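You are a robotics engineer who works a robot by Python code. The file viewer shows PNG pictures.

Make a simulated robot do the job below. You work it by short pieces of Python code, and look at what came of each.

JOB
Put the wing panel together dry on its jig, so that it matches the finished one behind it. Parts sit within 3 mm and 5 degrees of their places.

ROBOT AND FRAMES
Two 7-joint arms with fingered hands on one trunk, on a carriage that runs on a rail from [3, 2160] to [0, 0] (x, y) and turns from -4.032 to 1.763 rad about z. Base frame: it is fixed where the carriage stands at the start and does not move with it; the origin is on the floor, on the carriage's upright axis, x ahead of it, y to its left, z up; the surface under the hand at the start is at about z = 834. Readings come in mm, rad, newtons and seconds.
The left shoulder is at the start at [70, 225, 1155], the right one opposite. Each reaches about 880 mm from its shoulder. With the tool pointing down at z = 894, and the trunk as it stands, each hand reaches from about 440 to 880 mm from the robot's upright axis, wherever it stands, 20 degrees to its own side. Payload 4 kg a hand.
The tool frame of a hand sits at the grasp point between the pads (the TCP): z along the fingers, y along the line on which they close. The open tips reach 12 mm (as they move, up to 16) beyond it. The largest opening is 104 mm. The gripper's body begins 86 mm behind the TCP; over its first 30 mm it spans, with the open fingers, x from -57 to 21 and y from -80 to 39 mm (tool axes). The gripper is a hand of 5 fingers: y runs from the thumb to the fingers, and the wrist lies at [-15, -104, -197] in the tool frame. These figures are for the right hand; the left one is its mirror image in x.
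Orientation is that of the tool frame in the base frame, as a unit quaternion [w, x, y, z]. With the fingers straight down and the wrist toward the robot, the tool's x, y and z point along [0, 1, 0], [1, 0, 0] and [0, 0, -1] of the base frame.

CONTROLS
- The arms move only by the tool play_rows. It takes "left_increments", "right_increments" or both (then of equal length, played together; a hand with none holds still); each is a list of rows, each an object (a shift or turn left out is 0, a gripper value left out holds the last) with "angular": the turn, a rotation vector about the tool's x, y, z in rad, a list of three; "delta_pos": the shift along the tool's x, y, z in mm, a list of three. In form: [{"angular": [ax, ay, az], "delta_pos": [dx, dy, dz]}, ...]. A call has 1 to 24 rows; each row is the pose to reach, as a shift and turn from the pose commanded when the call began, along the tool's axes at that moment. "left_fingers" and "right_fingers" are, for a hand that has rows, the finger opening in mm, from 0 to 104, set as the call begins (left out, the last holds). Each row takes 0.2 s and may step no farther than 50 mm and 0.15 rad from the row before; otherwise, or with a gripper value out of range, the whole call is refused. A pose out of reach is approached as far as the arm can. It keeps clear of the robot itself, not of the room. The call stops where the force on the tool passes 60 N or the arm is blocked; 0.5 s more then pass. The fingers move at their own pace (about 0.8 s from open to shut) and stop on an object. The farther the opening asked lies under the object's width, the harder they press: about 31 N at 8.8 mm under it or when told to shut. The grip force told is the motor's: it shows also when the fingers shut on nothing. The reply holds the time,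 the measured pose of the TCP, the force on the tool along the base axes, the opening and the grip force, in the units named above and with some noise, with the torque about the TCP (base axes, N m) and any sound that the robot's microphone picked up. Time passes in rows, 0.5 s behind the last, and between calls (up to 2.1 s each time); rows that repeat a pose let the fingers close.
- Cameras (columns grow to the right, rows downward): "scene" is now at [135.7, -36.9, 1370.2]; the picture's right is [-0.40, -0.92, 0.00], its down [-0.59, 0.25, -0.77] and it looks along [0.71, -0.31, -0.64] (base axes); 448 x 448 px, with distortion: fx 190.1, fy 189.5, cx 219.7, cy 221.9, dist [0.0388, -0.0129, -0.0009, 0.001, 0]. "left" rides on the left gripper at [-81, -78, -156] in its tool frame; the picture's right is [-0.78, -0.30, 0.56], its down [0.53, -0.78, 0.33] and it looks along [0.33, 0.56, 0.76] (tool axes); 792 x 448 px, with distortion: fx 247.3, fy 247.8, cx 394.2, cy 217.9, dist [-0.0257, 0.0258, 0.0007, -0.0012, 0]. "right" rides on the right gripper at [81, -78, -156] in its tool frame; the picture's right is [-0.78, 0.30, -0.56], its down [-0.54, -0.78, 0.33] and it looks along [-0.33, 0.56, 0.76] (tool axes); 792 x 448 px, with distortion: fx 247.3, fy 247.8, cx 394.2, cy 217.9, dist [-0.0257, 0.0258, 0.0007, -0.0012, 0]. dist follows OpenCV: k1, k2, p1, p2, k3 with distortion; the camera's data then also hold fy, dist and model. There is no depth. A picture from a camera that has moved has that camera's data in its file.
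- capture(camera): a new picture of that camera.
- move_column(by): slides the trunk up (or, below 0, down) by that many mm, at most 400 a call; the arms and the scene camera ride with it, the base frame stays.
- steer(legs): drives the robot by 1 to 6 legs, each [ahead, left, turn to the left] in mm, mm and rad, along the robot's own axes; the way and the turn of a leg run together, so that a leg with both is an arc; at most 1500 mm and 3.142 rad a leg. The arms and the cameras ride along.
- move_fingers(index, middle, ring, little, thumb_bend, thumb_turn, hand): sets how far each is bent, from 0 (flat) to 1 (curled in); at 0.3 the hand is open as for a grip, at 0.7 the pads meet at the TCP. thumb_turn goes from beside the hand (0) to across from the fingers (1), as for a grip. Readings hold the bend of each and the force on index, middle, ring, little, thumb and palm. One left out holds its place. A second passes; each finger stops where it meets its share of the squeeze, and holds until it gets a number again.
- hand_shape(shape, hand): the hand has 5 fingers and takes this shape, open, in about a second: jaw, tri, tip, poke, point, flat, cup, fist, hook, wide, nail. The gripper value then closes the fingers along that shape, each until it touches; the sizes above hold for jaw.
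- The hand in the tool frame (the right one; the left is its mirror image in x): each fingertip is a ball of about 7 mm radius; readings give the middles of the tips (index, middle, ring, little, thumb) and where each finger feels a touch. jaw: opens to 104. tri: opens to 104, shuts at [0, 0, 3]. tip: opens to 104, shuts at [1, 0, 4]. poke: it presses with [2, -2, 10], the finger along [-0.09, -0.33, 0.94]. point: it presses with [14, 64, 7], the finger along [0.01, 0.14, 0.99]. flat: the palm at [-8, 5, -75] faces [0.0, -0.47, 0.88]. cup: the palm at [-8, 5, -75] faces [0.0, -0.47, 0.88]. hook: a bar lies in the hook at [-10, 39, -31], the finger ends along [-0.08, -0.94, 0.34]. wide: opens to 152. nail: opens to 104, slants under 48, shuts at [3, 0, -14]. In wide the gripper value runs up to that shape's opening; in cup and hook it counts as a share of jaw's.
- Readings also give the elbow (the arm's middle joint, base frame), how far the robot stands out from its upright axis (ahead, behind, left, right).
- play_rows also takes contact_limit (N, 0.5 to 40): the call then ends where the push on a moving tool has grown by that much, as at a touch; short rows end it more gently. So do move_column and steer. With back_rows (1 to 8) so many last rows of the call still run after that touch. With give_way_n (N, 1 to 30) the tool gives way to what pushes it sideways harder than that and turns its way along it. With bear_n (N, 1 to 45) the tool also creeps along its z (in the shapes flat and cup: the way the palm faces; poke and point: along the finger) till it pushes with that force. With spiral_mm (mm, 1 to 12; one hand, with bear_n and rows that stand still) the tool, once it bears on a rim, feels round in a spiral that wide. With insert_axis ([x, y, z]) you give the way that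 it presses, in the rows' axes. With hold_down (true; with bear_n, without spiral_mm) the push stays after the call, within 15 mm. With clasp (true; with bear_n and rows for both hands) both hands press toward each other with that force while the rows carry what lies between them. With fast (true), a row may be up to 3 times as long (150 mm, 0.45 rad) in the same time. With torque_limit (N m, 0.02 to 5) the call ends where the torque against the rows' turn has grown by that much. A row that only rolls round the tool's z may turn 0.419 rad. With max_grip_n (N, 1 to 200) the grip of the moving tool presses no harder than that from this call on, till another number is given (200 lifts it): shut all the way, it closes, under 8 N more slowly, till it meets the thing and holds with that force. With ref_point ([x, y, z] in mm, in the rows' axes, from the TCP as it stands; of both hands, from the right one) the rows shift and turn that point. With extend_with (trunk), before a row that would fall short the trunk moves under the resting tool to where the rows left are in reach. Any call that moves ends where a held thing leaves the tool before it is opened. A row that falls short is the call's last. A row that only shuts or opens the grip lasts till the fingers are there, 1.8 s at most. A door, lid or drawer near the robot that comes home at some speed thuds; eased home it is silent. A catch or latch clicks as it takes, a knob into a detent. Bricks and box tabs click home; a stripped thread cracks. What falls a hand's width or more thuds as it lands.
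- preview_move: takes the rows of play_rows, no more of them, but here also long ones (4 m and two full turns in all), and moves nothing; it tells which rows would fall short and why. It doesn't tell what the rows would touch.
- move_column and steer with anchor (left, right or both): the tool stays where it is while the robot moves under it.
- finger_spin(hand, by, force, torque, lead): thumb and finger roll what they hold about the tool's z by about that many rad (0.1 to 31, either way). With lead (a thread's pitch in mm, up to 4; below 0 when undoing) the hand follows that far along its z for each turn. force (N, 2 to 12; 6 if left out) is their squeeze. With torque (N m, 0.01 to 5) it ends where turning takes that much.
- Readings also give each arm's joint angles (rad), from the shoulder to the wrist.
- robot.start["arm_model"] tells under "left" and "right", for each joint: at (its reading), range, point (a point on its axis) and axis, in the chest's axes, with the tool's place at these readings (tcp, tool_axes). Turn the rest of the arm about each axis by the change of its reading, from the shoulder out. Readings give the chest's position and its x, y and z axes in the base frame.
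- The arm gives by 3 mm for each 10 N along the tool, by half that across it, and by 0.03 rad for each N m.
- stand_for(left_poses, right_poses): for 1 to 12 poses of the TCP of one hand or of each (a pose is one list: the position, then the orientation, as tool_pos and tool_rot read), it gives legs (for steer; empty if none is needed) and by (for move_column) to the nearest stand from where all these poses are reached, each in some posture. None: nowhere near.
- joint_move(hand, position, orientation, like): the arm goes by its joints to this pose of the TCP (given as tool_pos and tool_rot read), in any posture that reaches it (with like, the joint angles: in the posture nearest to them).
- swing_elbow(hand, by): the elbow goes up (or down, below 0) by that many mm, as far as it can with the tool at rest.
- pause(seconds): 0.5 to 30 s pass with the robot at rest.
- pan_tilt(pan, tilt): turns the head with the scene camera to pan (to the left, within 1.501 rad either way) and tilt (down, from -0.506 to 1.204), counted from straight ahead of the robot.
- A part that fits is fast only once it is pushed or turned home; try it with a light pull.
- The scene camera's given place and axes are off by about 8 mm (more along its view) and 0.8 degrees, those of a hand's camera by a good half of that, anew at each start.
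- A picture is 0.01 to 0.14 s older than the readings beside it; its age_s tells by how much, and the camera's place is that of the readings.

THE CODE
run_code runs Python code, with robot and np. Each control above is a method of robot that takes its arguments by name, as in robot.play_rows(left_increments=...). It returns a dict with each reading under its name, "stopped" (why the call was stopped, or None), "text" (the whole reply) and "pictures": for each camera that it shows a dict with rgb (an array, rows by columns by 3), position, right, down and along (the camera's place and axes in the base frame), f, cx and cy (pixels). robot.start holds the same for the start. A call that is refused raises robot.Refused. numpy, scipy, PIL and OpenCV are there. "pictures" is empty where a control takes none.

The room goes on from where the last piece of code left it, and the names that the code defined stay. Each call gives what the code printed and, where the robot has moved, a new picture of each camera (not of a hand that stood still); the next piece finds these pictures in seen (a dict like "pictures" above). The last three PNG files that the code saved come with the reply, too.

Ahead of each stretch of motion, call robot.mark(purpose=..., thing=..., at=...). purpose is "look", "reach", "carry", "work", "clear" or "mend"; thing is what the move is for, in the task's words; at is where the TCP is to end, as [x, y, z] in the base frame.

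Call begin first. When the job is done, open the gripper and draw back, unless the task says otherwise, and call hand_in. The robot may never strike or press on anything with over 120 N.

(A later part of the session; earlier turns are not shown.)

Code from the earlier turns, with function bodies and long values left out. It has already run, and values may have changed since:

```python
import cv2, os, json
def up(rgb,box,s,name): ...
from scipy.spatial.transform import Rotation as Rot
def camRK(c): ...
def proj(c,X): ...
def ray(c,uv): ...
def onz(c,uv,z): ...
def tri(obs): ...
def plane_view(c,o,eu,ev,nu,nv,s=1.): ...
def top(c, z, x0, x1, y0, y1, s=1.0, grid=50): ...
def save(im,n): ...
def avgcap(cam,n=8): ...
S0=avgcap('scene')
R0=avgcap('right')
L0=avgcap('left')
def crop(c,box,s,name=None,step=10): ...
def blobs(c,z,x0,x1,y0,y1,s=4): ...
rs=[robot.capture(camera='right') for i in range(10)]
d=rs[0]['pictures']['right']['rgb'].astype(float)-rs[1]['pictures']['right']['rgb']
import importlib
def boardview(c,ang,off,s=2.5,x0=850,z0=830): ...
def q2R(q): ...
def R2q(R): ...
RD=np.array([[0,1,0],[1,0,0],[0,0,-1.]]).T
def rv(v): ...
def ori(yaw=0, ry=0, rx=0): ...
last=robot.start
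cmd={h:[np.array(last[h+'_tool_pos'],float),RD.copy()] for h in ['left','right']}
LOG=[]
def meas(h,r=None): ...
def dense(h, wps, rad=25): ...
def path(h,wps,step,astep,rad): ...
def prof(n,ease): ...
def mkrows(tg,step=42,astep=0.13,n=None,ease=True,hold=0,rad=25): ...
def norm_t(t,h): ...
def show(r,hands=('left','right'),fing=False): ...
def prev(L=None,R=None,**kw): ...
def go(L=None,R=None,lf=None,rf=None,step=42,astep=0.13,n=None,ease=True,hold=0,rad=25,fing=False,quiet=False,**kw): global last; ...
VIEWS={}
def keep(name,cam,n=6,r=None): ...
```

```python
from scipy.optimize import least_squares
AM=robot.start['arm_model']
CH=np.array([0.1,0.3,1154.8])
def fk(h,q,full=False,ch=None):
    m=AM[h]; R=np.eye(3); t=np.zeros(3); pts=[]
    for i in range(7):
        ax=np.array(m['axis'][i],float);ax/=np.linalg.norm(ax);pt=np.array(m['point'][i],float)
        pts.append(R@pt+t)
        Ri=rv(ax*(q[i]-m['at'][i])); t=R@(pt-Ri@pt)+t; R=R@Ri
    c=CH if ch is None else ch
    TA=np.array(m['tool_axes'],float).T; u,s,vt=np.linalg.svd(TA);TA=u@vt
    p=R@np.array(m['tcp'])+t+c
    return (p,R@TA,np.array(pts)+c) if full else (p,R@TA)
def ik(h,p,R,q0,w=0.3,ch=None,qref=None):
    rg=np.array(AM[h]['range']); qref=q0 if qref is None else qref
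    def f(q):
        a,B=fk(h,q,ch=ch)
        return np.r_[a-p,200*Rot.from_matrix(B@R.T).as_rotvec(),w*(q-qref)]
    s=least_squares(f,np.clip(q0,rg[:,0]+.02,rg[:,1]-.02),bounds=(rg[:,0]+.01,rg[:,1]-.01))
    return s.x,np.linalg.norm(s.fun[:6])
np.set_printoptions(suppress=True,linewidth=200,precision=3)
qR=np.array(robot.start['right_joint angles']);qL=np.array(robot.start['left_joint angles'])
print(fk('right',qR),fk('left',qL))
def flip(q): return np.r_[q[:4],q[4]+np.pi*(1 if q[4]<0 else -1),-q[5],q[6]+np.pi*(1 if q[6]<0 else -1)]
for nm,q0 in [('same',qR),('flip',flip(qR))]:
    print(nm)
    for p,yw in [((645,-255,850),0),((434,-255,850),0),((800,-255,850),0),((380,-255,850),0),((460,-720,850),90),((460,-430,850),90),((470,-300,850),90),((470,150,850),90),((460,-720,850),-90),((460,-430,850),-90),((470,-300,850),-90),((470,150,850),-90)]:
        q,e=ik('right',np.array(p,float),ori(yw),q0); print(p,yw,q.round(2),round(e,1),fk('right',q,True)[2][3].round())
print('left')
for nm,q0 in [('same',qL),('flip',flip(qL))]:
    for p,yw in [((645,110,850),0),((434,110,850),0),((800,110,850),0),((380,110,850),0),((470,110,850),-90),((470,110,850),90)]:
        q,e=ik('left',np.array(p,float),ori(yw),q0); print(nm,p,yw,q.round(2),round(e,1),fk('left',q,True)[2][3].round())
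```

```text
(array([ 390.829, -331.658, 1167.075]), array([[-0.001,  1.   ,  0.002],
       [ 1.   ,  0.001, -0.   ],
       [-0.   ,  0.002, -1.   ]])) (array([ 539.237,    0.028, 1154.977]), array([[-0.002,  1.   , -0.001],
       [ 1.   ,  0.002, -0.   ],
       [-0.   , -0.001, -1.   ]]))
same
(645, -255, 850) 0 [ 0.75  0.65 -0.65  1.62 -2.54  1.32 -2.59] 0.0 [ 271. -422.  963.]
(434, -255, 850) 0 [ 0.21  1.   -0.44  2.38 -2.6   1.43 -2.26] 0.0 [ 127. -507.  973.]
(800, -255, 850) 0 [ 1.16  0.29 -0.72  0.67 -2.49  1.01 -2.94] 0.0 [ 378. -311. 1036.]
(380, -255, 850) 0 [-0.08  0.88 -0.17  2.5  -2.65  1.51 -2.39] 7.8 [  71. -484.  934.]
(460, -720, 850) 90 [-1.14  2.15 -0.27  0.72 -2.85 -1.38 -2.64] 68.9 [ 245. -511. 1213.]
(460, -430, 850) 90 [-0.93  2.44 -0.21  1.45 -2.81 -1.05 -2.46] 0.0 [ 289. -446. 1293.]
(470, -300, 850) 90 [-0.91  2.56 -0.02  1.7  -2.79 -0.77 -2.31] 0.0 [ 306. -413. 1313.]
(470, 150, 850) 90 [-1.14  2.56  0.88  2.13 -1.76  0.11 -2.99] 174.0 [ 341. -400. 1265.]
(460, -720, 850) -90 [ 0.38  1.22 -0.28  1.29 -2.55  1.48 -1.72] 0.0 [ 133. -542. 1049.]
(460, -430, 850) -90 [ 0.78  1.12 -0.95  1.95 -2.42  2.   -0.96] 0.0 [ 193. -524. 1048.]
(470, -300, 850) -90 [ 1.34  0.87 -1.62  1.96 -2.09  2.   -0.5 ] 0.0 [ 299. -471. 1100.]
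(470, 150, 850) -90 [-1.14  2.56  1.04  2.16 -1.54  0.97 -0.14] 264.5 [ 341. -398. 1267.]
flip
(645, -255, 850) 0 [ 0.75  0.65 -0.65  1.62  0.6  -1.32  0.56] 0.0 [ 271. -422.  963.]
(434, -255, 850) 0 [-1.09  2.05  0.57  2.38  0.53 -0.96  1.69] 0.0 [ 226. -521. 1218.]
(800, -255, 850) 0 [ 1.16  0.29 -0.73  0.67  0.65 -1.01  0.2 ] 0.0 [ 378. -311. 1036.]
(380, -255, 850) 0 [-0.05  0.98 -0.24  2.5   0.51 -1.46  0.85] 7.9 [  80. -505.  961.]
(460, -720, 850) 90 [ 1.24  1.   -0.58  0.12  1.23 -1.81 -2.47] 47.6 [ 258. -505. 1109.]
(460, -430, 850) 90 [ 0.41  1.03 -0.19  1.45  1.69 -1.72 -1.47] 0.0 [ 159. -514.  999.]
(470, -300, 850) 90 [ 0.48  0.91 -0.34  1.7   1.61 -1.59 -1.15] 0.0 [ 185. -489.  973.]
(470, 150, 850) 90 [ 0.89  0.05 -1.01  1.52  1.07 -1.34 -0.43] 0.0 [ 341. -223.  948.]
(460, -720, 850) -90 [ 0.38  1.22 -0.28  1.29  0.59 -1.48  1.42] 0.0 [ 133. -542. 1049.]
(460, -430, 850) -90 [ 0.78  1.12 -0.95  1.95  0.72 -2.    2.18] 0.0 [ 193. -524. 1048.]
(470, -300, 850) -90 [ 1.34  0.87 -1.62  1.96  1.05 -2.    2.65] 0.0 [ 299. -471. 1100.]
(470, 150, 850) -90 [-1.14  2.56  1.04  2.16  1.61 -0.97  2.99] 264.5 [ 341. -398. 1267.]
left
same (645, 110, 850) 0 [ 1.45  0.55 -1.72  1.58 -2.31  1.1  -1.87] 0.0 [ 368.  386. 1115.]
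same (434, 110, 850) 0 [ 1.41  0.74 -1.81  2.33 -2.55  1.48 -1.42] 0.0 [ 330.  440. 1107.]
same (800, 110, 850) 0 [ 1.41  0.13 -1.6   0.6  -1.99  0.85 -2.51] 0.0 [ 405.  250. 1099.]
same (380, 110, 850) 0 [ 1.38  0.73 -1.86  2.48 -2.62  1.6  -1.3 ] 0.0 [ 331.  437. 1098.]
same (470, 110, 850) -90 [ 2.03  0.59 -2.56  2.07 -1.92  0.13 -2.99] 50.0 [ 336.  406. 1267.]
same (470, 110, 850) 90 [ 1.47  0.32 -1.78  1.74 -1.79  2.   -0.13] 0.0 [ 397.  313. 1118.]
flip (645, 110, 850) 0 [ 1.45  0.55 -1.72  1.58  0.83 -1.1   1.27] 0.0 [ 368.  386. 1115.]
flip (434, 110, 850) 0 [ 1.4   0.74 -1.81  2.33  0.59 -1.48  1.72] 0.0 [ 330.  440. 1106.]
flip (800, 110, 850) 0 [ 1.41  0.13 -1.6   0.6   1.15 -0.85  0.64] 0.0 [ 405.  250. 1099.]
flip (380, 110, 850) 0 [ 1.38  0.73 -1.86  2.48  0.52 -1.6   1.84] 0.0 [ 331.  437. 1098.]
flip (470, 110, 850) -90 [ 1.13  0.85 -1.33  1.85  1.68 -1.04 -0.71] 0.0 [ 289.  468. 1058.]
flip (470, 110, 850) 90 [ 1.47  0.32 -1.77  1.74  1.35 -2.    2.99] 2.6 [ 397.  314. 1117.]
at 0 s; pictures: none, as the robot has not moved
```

```python
MOUNT={'right':(np.array([81,-78,-156.]),np.array([[-0.78,0.30,-0.56],[-0.54,-0.78,0.33],[-0.33,0.56,0.76]])),
       'left':(np.array([-81,-78,-156.]),np.array([[-0.78,-0.30,0.56],[0.53,-0.78,0.33],[0.33,0.56,0.76]]))}
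def vcam(h,p,R):
    b=dict(R0 if h=='right' else L0); t,A=MOUNT[h]
    b['position']=np.asarray(p)+R@t; b['right'],b['down'],b['along']=(R@A.T).T
    return b
WIRE=[[(345,190,834),(610,190,834),(610,-340,834),(345,-340,834),(345,190,834)]]
for x in [642,667,695,720,745,770,800]: WIRE.append([(x,175,850),(x,-325,850)])
WIRE.append([(870,175,865),(870,-325,880),(965,-325,995),(990,175,1030),(870,175,865)])
for i in range(10): WIRE.append([(390,-430-34*i,850),(540,-430-34*i,850)])
def vview(h,p,R,bg=None):
    c=vcam(h,p,R); im=(bg or (R0 if h=='right' else L0))['rgb'].copy()
    for w in WIRE:
        for a,b in zip(w[:-1],w[1:]):
            uv=proj(c,np.linspace(a,b,40))
            for u,v in zip(uv[:-1],uv[1:]):
                if u[0]>-1e3 and v[0]>-1e3: cv2.line(im,tuple(np.int32(u)),tuple(np.int32(v)),(255,0,255),1)
    return im
pR,oR=np.array([690,-410,990.]),ori(50,-10)
pL,oL=np.array([680,170,1000.]),ori(-20,-20)
save(np.vstack([vview('right',pR,oR),vview('left',pL,oL)]),'a.png')
qt,e=ik('right',pR,oR,np.array([0.75,0.9,-0.65,1.3,1.1,-1.3,-0.4]));print(qt,e)
for t in np.linspace(0,1,11):
    p,R,pts=fk('right',qR+(qt-qR)*t,True); print(p.round(),R[:,2].round(2),pts[3].round())
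prev(L=(pL,oL))
print(robot.stand_for(right_poses=[[460,-737,850]+R2q(ori(90))])['text'])
print(robot.stand_for(right_poses=[[460,-737,850]+R2q(ori(-90)),[470,-300,850]+R2q(ori(-90)),[470,-100,850]+R2q(ori(-90))])['text'])
print(robot.stand_for(right_poses=[[460,-737,850]+R2q(ori(-90)),[470,150,850]+R2q(ori(-90))])['text'])
```

```text
[ 1.124  0.768 -0.48   1.002  1.379 -1.418 -0.949] 0.0008705843216837846
[ 391. -332. 1167.] [ 0. -0. -1.] [  63. -550. 1256.]
[ 416. -274. 1221.] [ 0.05  0.58 -0.81] [  67. -559. 1220.]
[ 441. -265. 1318.] [ 0.09  0.95 -0.3 ] [  77. -564. 1186.]
[ 469. -323. 1416.] [0.12 0.93 0.34] [  94. -564. 1153.]
[ 505. -436. 1470.] [0.17 0.53 0.83] [ 116. -561. 1124.]
[ 554. -562. 1452.] [ 0.27 -0.06  0.96] [ 142. -553. 1099.]
[ 612. -655. 1365.] [ 0.41 -0.58  0.7 ] [ 172. -541. 1079.]
[ 669. -679. 1239.] [ 0.54 -0.82  0.18] [ 205. -524. 1065.]
[ 708. -629. 1114.] [ 0.57 -0.73 -0.38] [ 239. -504. 1058.]
[ 716. -527. 1026.] [ 0.45 -0.39 -0.8 ] [ 272. -481. 1057.]
[ 690. -410.  990.] [ 0.17 -0.   -0.98] [ 304. -454. 1062.]
9 rows: every row is in reach
left fingertips at the last pose, as now bent (base frame): [[730.0, 145.0, 1015.0], [737.0, 161.0, 1016.0], [742.0, 176.0, 1022.0], [737.0, 192.0, 1041.0], [628.0, 191.0, 979.0]]
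legs: None
by: None
legs: []
by: 0.0
legs: [[0.0, 0.0, 0.524]]
by: 0.0
at 0 s; pictures: scene, a.png
```

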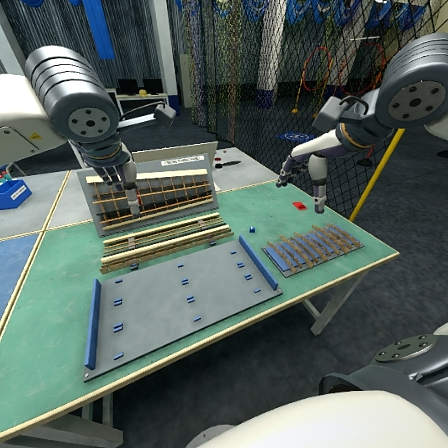

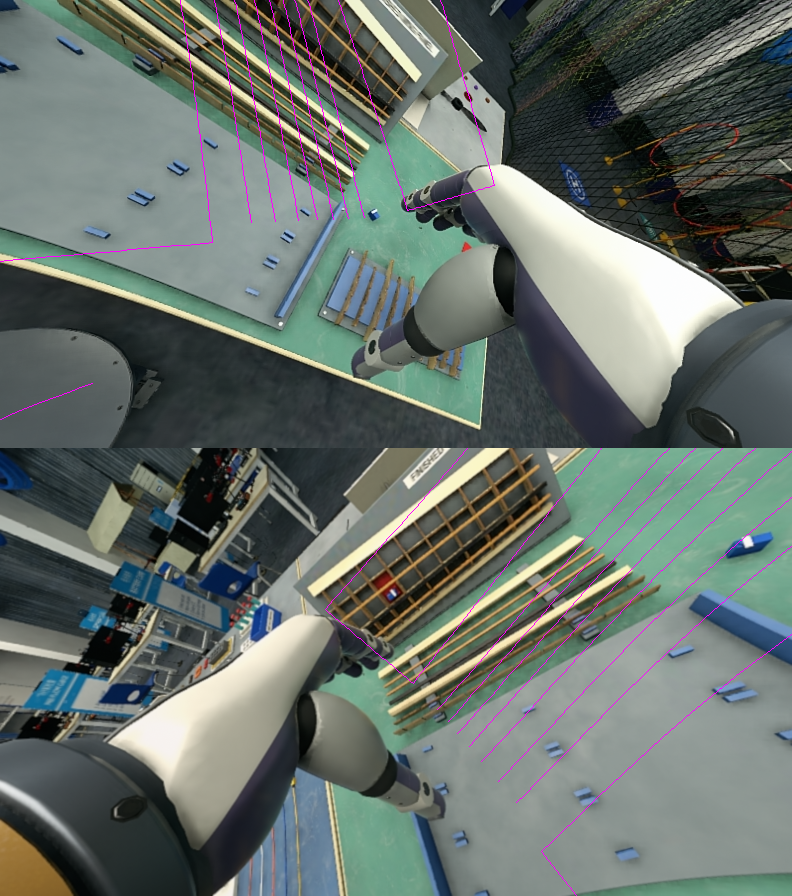

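```python
pL,oL=np.array([640,115,1010.]),ori(-10,-25)
pR,oR=np.array([640,-265,1010.]),ori(0,-25)
prev(L=(pL,oL),R=(pR,oR))
```

```text
10 rows: every row is in reach
left fingertips at the last pose, as now bent (base frame): [[692.0, 100.0, 1031.0], [696.0, 116.0, 1031.0], [698.0, 133.0, 1037.0], [689.0, 148.0, 1054.0], [588.0, 126.0, 983.0]]
right fingertips at the last pose, as now bent (base frame): [[693.0, -259.0, 1032.0], [695.0, -276.0, 1031.0], [693.0, -293.0, 1035.0], [683.0, -308.0, 1051.0], [587.0, -265.0, 983.0]]
at 0 s; pictures: scene
```

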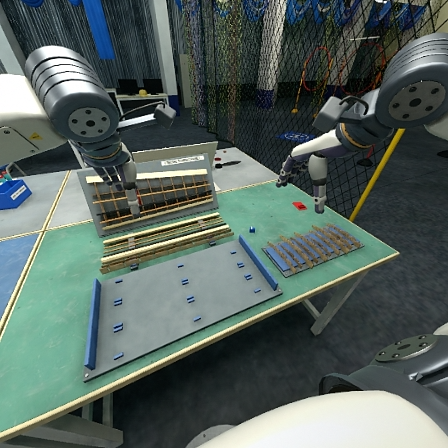

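```python
robot.mark(purpose='reach',thing='main spar',at=[640,-265,1010])
r=robot.hand_shape(shape='tri',hand='right'); print(r['right_fingertips'],r['right_bend'],r['right_tool_pos'],r['left_tool_pos'])
r=robot.hand_shape(shape='tri',hand='left'); print(r['left_fingertips'],r['left_bend'],r['right_tool_pos'],r['left_tool_pos'])
r=go(L=(pL,oL),R=(pR,oR),lf=16,rf=16,fing=True)
print(r['text'])
R1=keep('R1','right');L1=keep('L1','left');S1=keep('S1','scene')
```

```text
[[9.4, 58.4, 2.0], [-8.9, 59.3, 4.0], [-24.9, -8.0, -50.0], [-36.8, -9.4, -56.0], [0.6, -59.1, 2.6]] [0.31, 0.3, 0.92, 0.92, 0.3, 0.97] [391.4, -332.1, 1167.1] [538.6, -1.7, 1156.1]
[[-6.9, 57.9, 3.1], [9.5, 59.0, 4.1], [25.9, -8.1, -50.3], [36.3, -9.2, -56.2], [0.3, -59.3, 2.1]] [0.31, 0.3, 0.92, 0.92, 0.3, 0.97] [391.4, -332.1, 1167.0] [538.6, -1.7, 1156.1]
t 4.2 stopped: None
  left pos [ 639.3  114.2 1008.7] err [-0.7 -0.8 -1.3] rerr(mrad) [-2.2  3.   0.1] F [0.4, 0.9, 0.3] T [0.0, 0.01, 0.0] gap 15.6 grip 0.1
    ff [0.1, 0.0, 0.0, 0.0, 0.0, 0.1] tips [[-8.8, 15.2, 4.5], [8.3, 14.9, 3.3], [25.5, -7.6, -55.1], [37.1, -8.1, -60.3], [0.0, -16.7, 3.2]]
  right pos [ 637.9 -263.3 1011.7] err [-2.1  1.7  1.7] rerr(mrad) [ 3.7  0.2 -3.5] F [-0.1, 0.1, 0.6] T [0.01, 0.03, 0.02] gap 14.9 grip 0.0
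    ff [0.0, 0.0, 0.1, 0.0, 0.0, 0.0] tips [[9.0, 15.5, 4.2], [-8.0, 15.5, 3.4], [-25.1, -6.8, -55.3], [-35.9, -8.0, -60.7], [0.0, -16.8, 3.1]]
   left joints allow a turn about the tool's z of : [0.698, -5.411]
   right joints allow a turn about the tool's z of : [1.571, -1.396]
clock: 4.2
left_tool_pos: [639.3, 114.2, 1008.7]
left_tool_rot: [0.139, 0.748, 0.628, 0.164]
left_ft_force: [0.4, 0.9, 0.3]
left_torque: [0.0, 0.01, 0.0]
left_finger_gap: 15.6
left_grip_force: 0.1
left_shape: tri
left_bend: [0.64, 0.64, 0.95, 0.96, 0.64, 1.0]
left_finger forces: [0.1, 0.0, 0.0, 0.0, 0.0, 0.1]
left_fingertips: [[-8.8, 15.2, 4.5], [8.3, 14.9, 3.3], [25.5, -7.6, -55.1], [37.1, -8.1, -60.3], [0.0, -16.7, 3.2]]
left_joint angles: [1.621, 0.742, -1.658, 1.953, -2.608, 1.119, -1.833]
left_elbow: [333.9, 441.2, 1167.3]
right_tool_pos: [637.9, -263.3, 1011.7]
right_tool_rot: [0.152, 0.692, 0.689, 0.154]
right_ft_force: [-0.1, 0.1, 0.6]
right_torque: [0.01, 0.03, 0.02]
right_finger_gap: 14.9
right_grip_force: 0.0
right_shape: tri
right_bend: [0.64, 0.64, 0.95, 0.96, 0.65, 1.0]
right_finger forces: [0.0, 0.0, 0.1, 0.0, 0.0, 0.0]
right_fingertips: [[9.0, 15.5, 4.2], [-8.0, 15.5, 3.4], [-25.1, -6.8, -55.3], [-35.9, -8.0, -60.7], [0.0, -16.8, 3.1]]
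right_joint angles: [-0.892, 2.248, 0.663, 1.988, -2.641, 0.745, -1.4]
right_elbow: [250.0, -483.4, 1282.5]
left joints allow a turn about the tool's z of: [0.698, -5.411]
right joints allow a turn about the tool's z of: [1.571, -1.396]
trunk travel left (down, up): [-650.0, 290.0]
robot x, y, heading: [0.1, 0.5, 0.002]
stands out: [680.0, 228.0, 2380.0, 563.0]
chest position: [0.2, 0.5, 1154.4]
chest axes: [[1.0, 0.0, -0.0001], [0.0, 1.0, -0.0002], [0.0001, 0.0002, 1.0]]
head pan, tilt: [-0.407, 0.691]
at 4 s; pictures: scene, right, left
```

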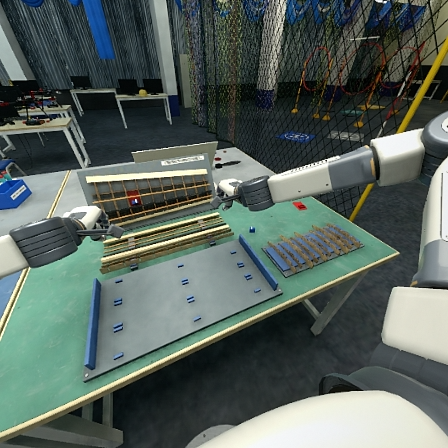

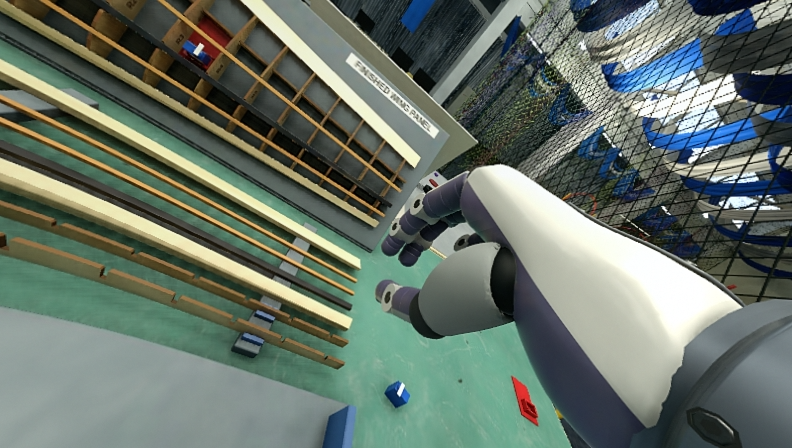

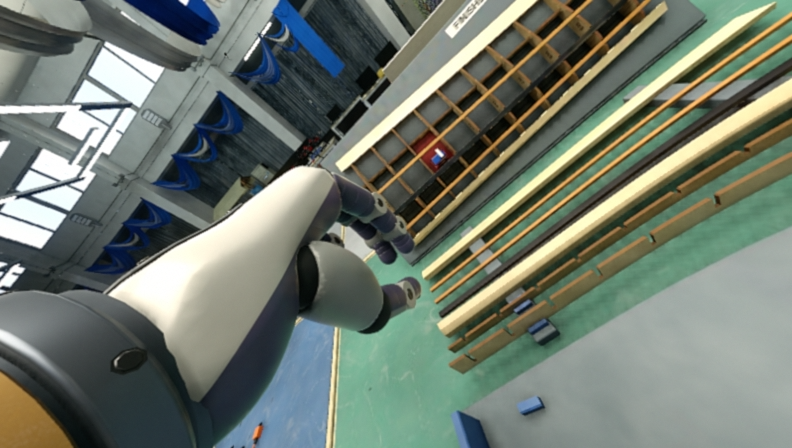

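```python
crop(R1,(70,0,320,170),6,'a.png')
crop(R1,(220,140,440,420),5,'b.png')
crop(L1,(400,200,600,448),6,'c.png')
```

```text
at 4 s; pictures: a.png, b.png, c.png
```

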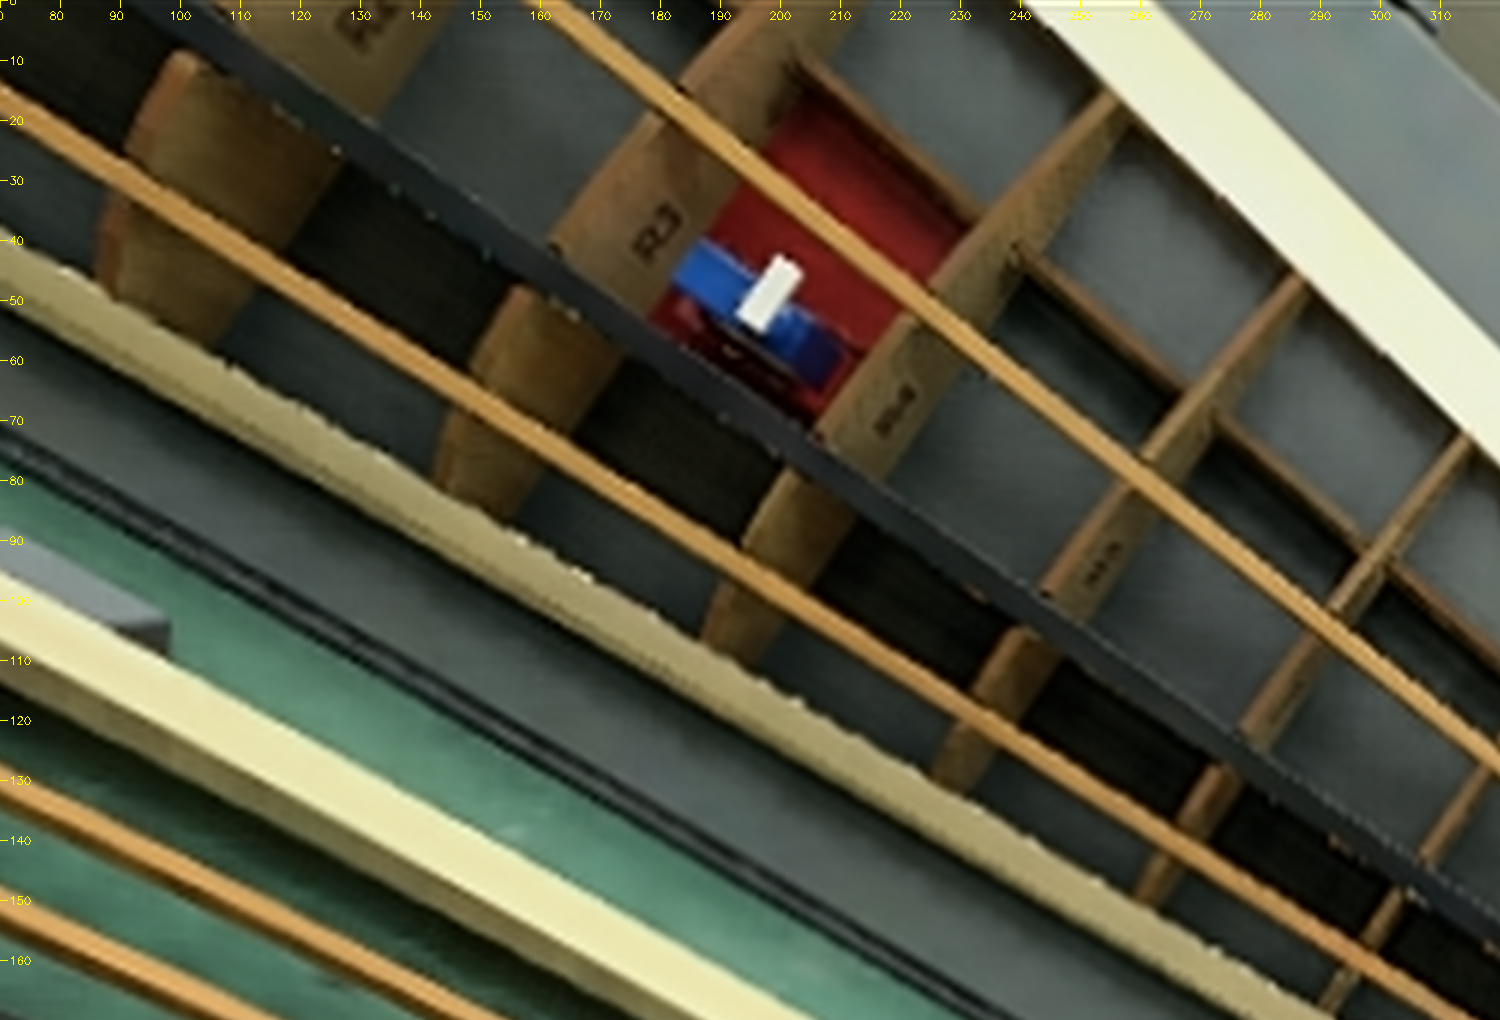

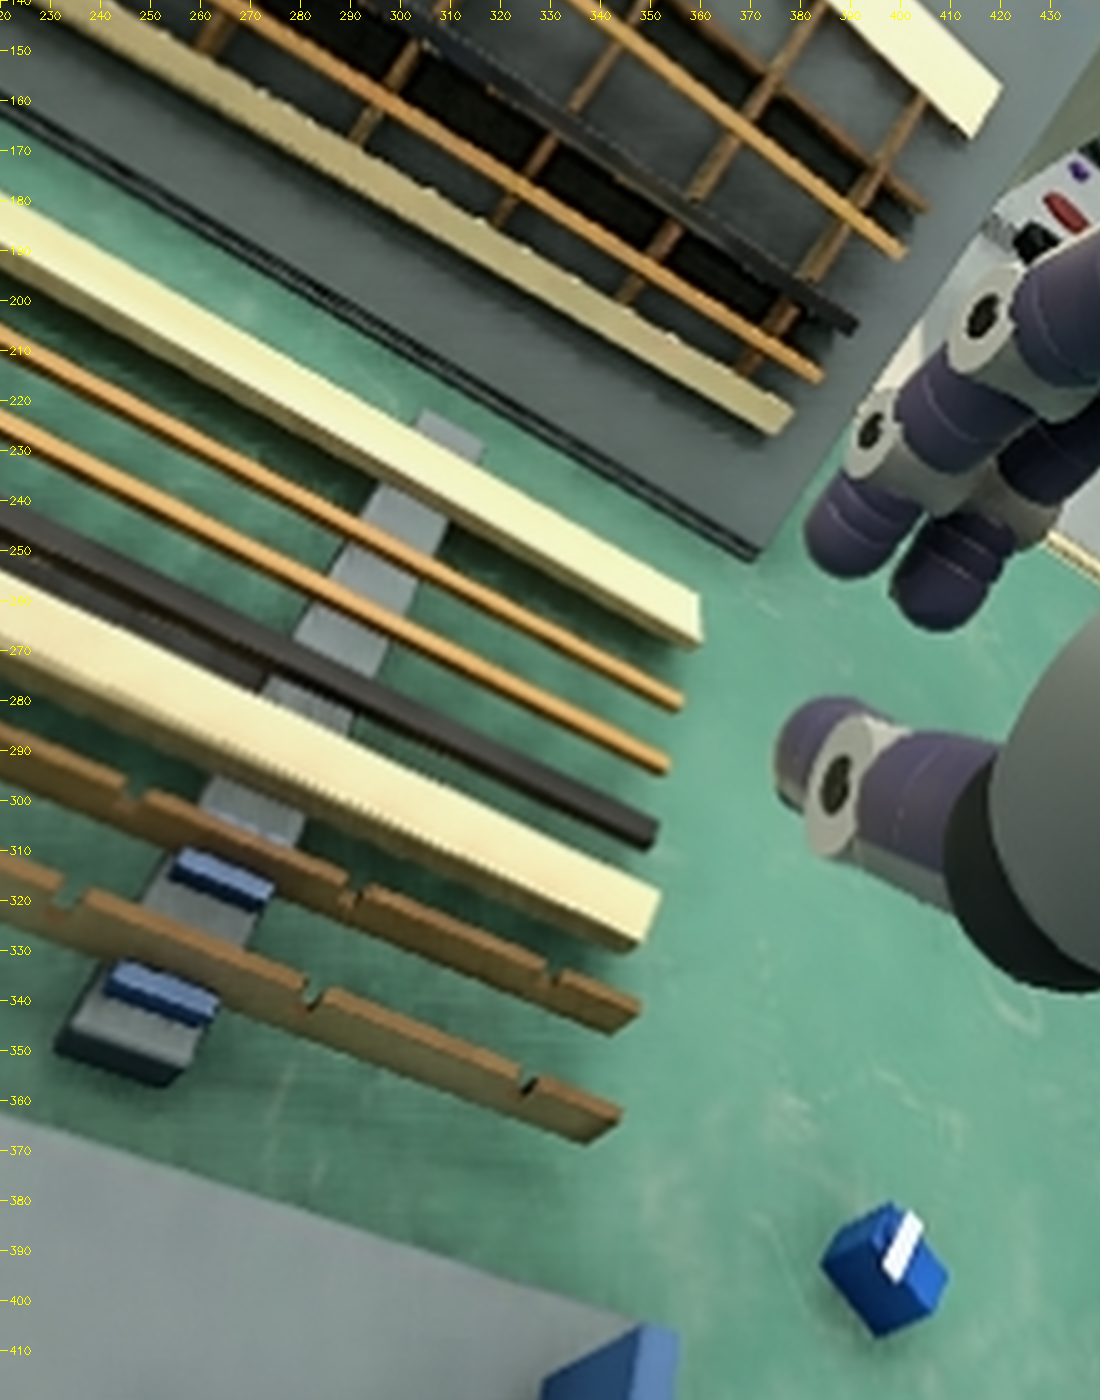

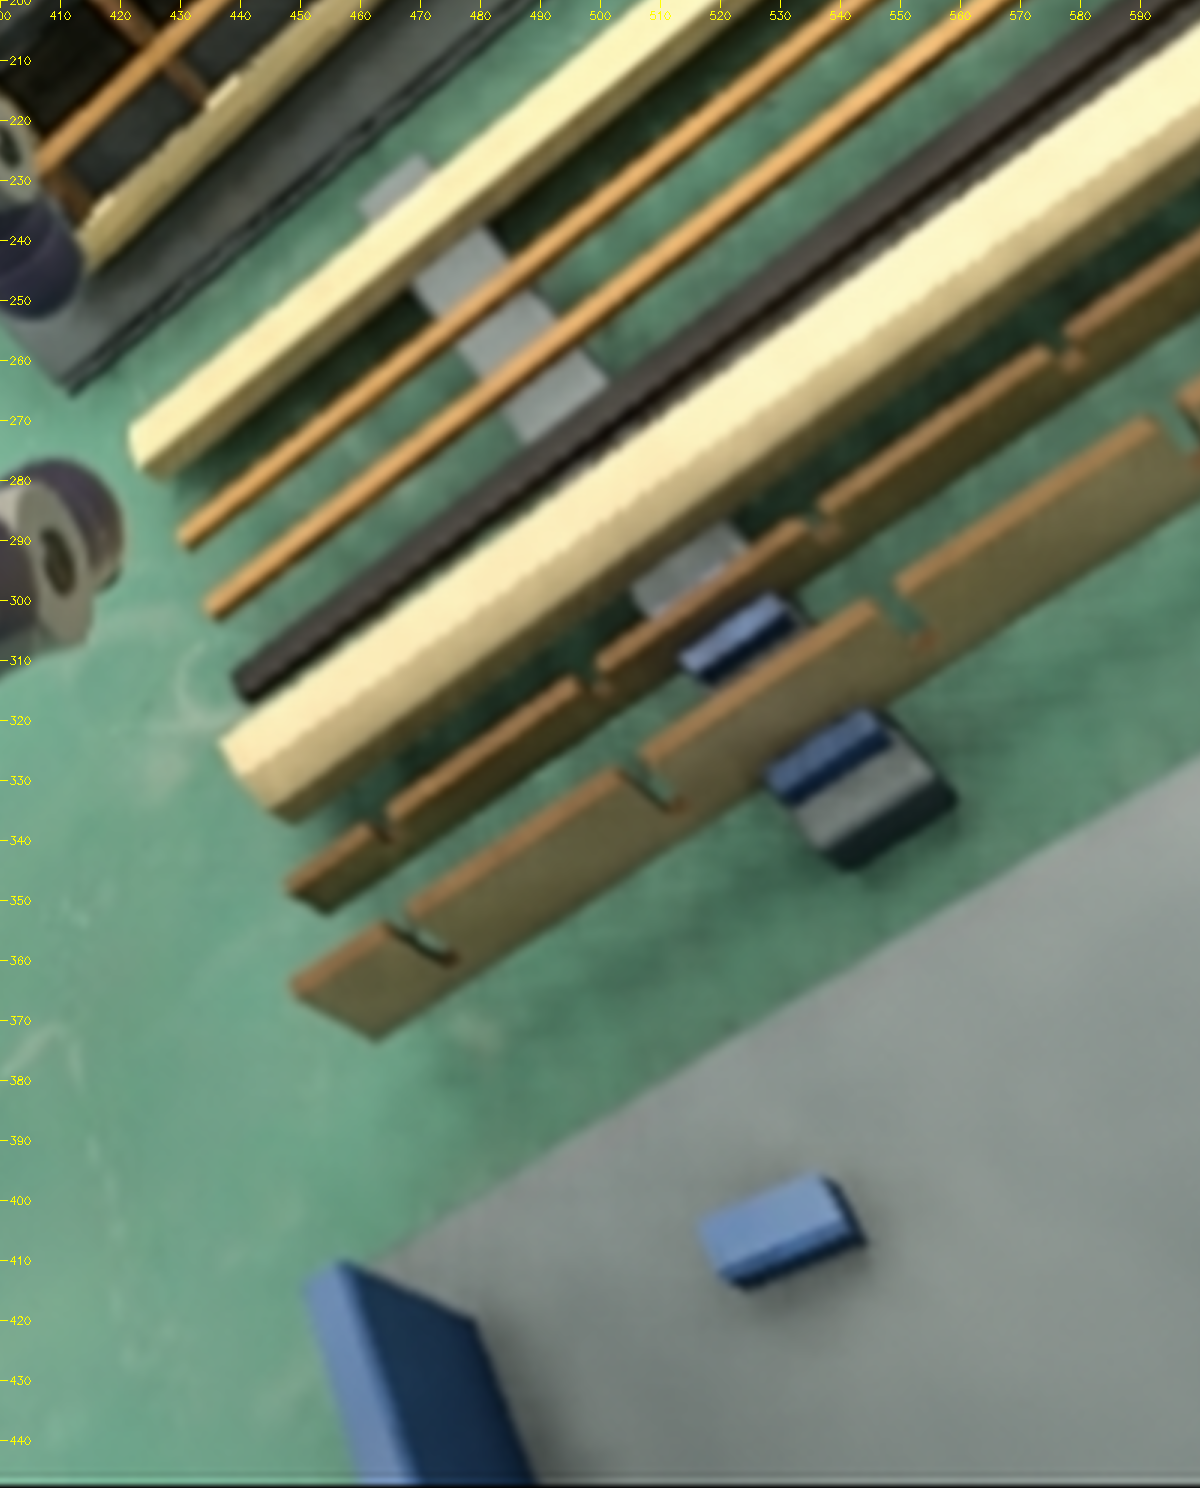

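```python
def sideview(c,x,y0,y1,z0,z1,s=3,grid=20):
    im=plane_view(c,[x,y1,z1],[0,-1,0],[0,0,-1],y1-y0,z1-z0,s).copy()
    for y in np.arange(np.ceil(y0/grid)*grid,y1,grid):
        u=int(round((y1-y)*s)); cv2.line(im,(u,0),(u,6),(255,255,0),1); cv2.putText(im,str(int(y)),(u-12,17),0,0.36,(255,255,0),1)
    for z in np.arange(np.ceil(z0/10)*10,z1,10):
        v=int(round((z1-z)*s)); cv2.line(im,(0,v),(8,v),(255,255,0),1); cv2.putText(im,str(int(z)),(10,v+4),0,0.36,(255,255,0),1)
    return im
save(np.vstack([sideview(c,640,-350,200,810,900,2.7) for c in [R0,R1,L0,L1]]),'a.png')
save(np.vstack([top(c,845,600,880,-350,200,2.7,20) for c in [R1,L1]]),'b.png')
for c in [R0,R1,L0,L1]:
    h=c['cam'];p,R=meas(h,c['rd']); print(R.T@(c['position']-p), (camRK(c)[0]@R).round(4).ravel())
```

```text
[  80.4  -77.4 -156.7] [-0.775  0.297 -0.558 -0.536 -0.776  0.331 -0.335  0.556  0.761]
[  80.31   -79.191 -155.071] [-0.775  0.298 -0.557 -0.537 -0.776  0.332 -0.333  0.556  0.761]
[ -79.984  -76.527 -155.7  ] [-0.776 -0.297  0.556  0.535 -0.777  0.333  0.333  0.555  0.762]
[ -80.366  -76.749 -155.856] [-0.776 -0.297  0.556  0.535 -0.776  0.333  0.333  0.556  0.761]
at 4 s; pictures: a.png, b.png
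```

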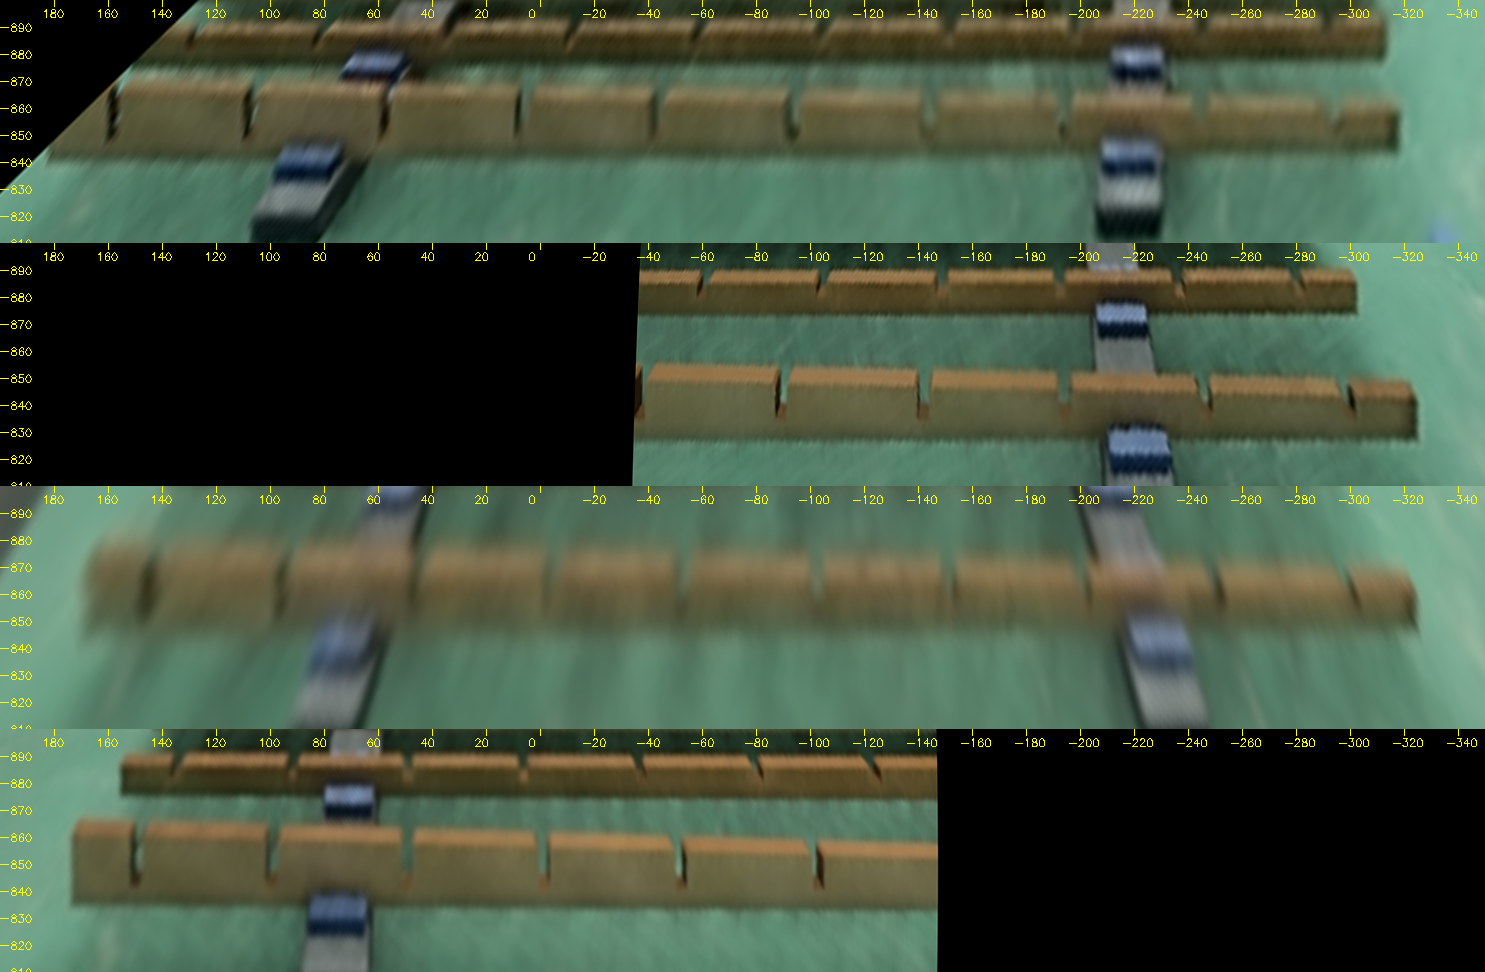

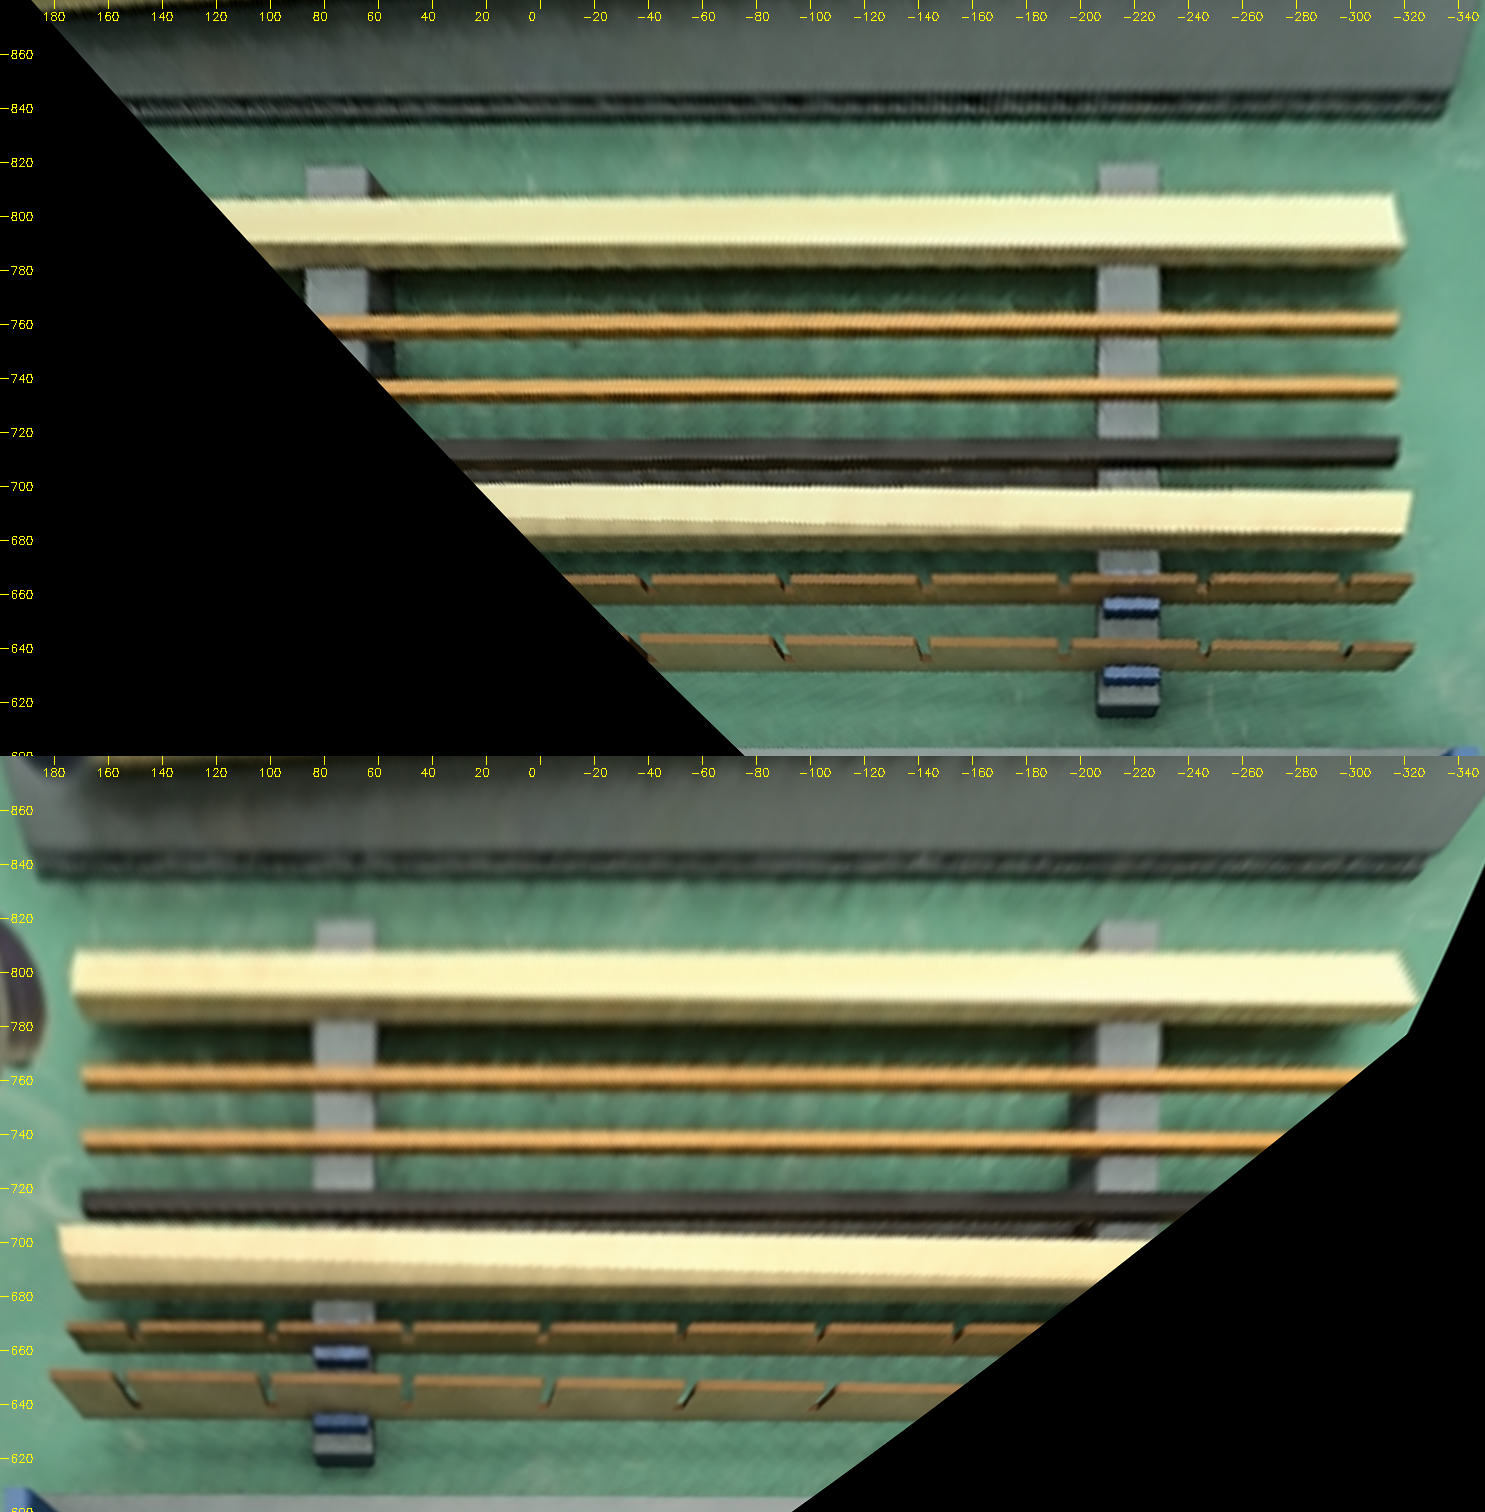

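```python
for h,c in [('right',R1),('left',L1)]:
    p=last['pictures'][h]; print(h,p['position'],c['position'],seen[h]['position'],p['along'],c['along'])
    print(fk(h,np.array(last[h+'_joint angles']),ch=np.array(last['chest position']))[0],last[h+'_tool_pos'])
print(S1['position'],S0['position'])
print(os.listdir('.'))
```

```text
Traceback (most recent call last):
  File "code15", line 3, in <module>
    p=last['pictures'][h]; print(h,p['position'],c['position'],seen[h]['position'],p['along'],c['along'])
      ~~~~~~~~~~~~~~~~^^^
KeyError: 'right'
at 4 s; pictures: none, as the robot has not moved
```

```python
print(last['pictures'].keys(), seen.keys())
for h,c in [('right',R1),('left',L1)]:
    print(h,c['position'],seen[h]['position'] if h in seen else None,c['along'])
    print(fk(h,np.array(last[h+'_joint angles']),ch=np.array(last['chest position']))[0],last[h+'_tool_pos'])
print(S1['position'],S0['position'])
r=robot.preview_move(right_increments=[{'delta_pos':[0,0,0]}],left_increments=[{'delta_pos':[0,0,0]}]); print(r['text'])
```

```text
dict_keys([]) dict_keys(['scene', 'right', 'left'])
right [ 500.9 -182.9 1119.1] [ 500.9 -182.9 1119.1] [ 0.825 -0.334 -0.456]
[ 638.063 -263.941 1009.606] [637.9, -263.3, 1011.7]
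left [ 492.6   48.6 1112.7] [ 492.6   48.6 1112.7] [ 0.869  0.231 -0.437]
[ 640.043  115.924 1009.705] [639.3, 114.2, 1008.7]
[ 135.8  -36.7 1369.8] [ 135.7  -36.9 1370.2]
every row is in reach
left fingertips at the last pose, as now bent (base frame): [[653.0, 104.0, 1012.0], [656.0, 121.0, 1013.0], [614.0, 141.0, 1058.0], [613.0, 153.0, 1064.0], [627.0, 118.0, 1000.0]]
right fingertips at the last pose, as now bent (base frame): [[655.0, -256.0, 1013.0], [655.0, -273.0, 1013.0], [610.0, -290.0, 1057.0], [607.0, -301.0, 1062.0], [626.0, -265.0, 1001.0]]
at 4 s; pictures: scene
```

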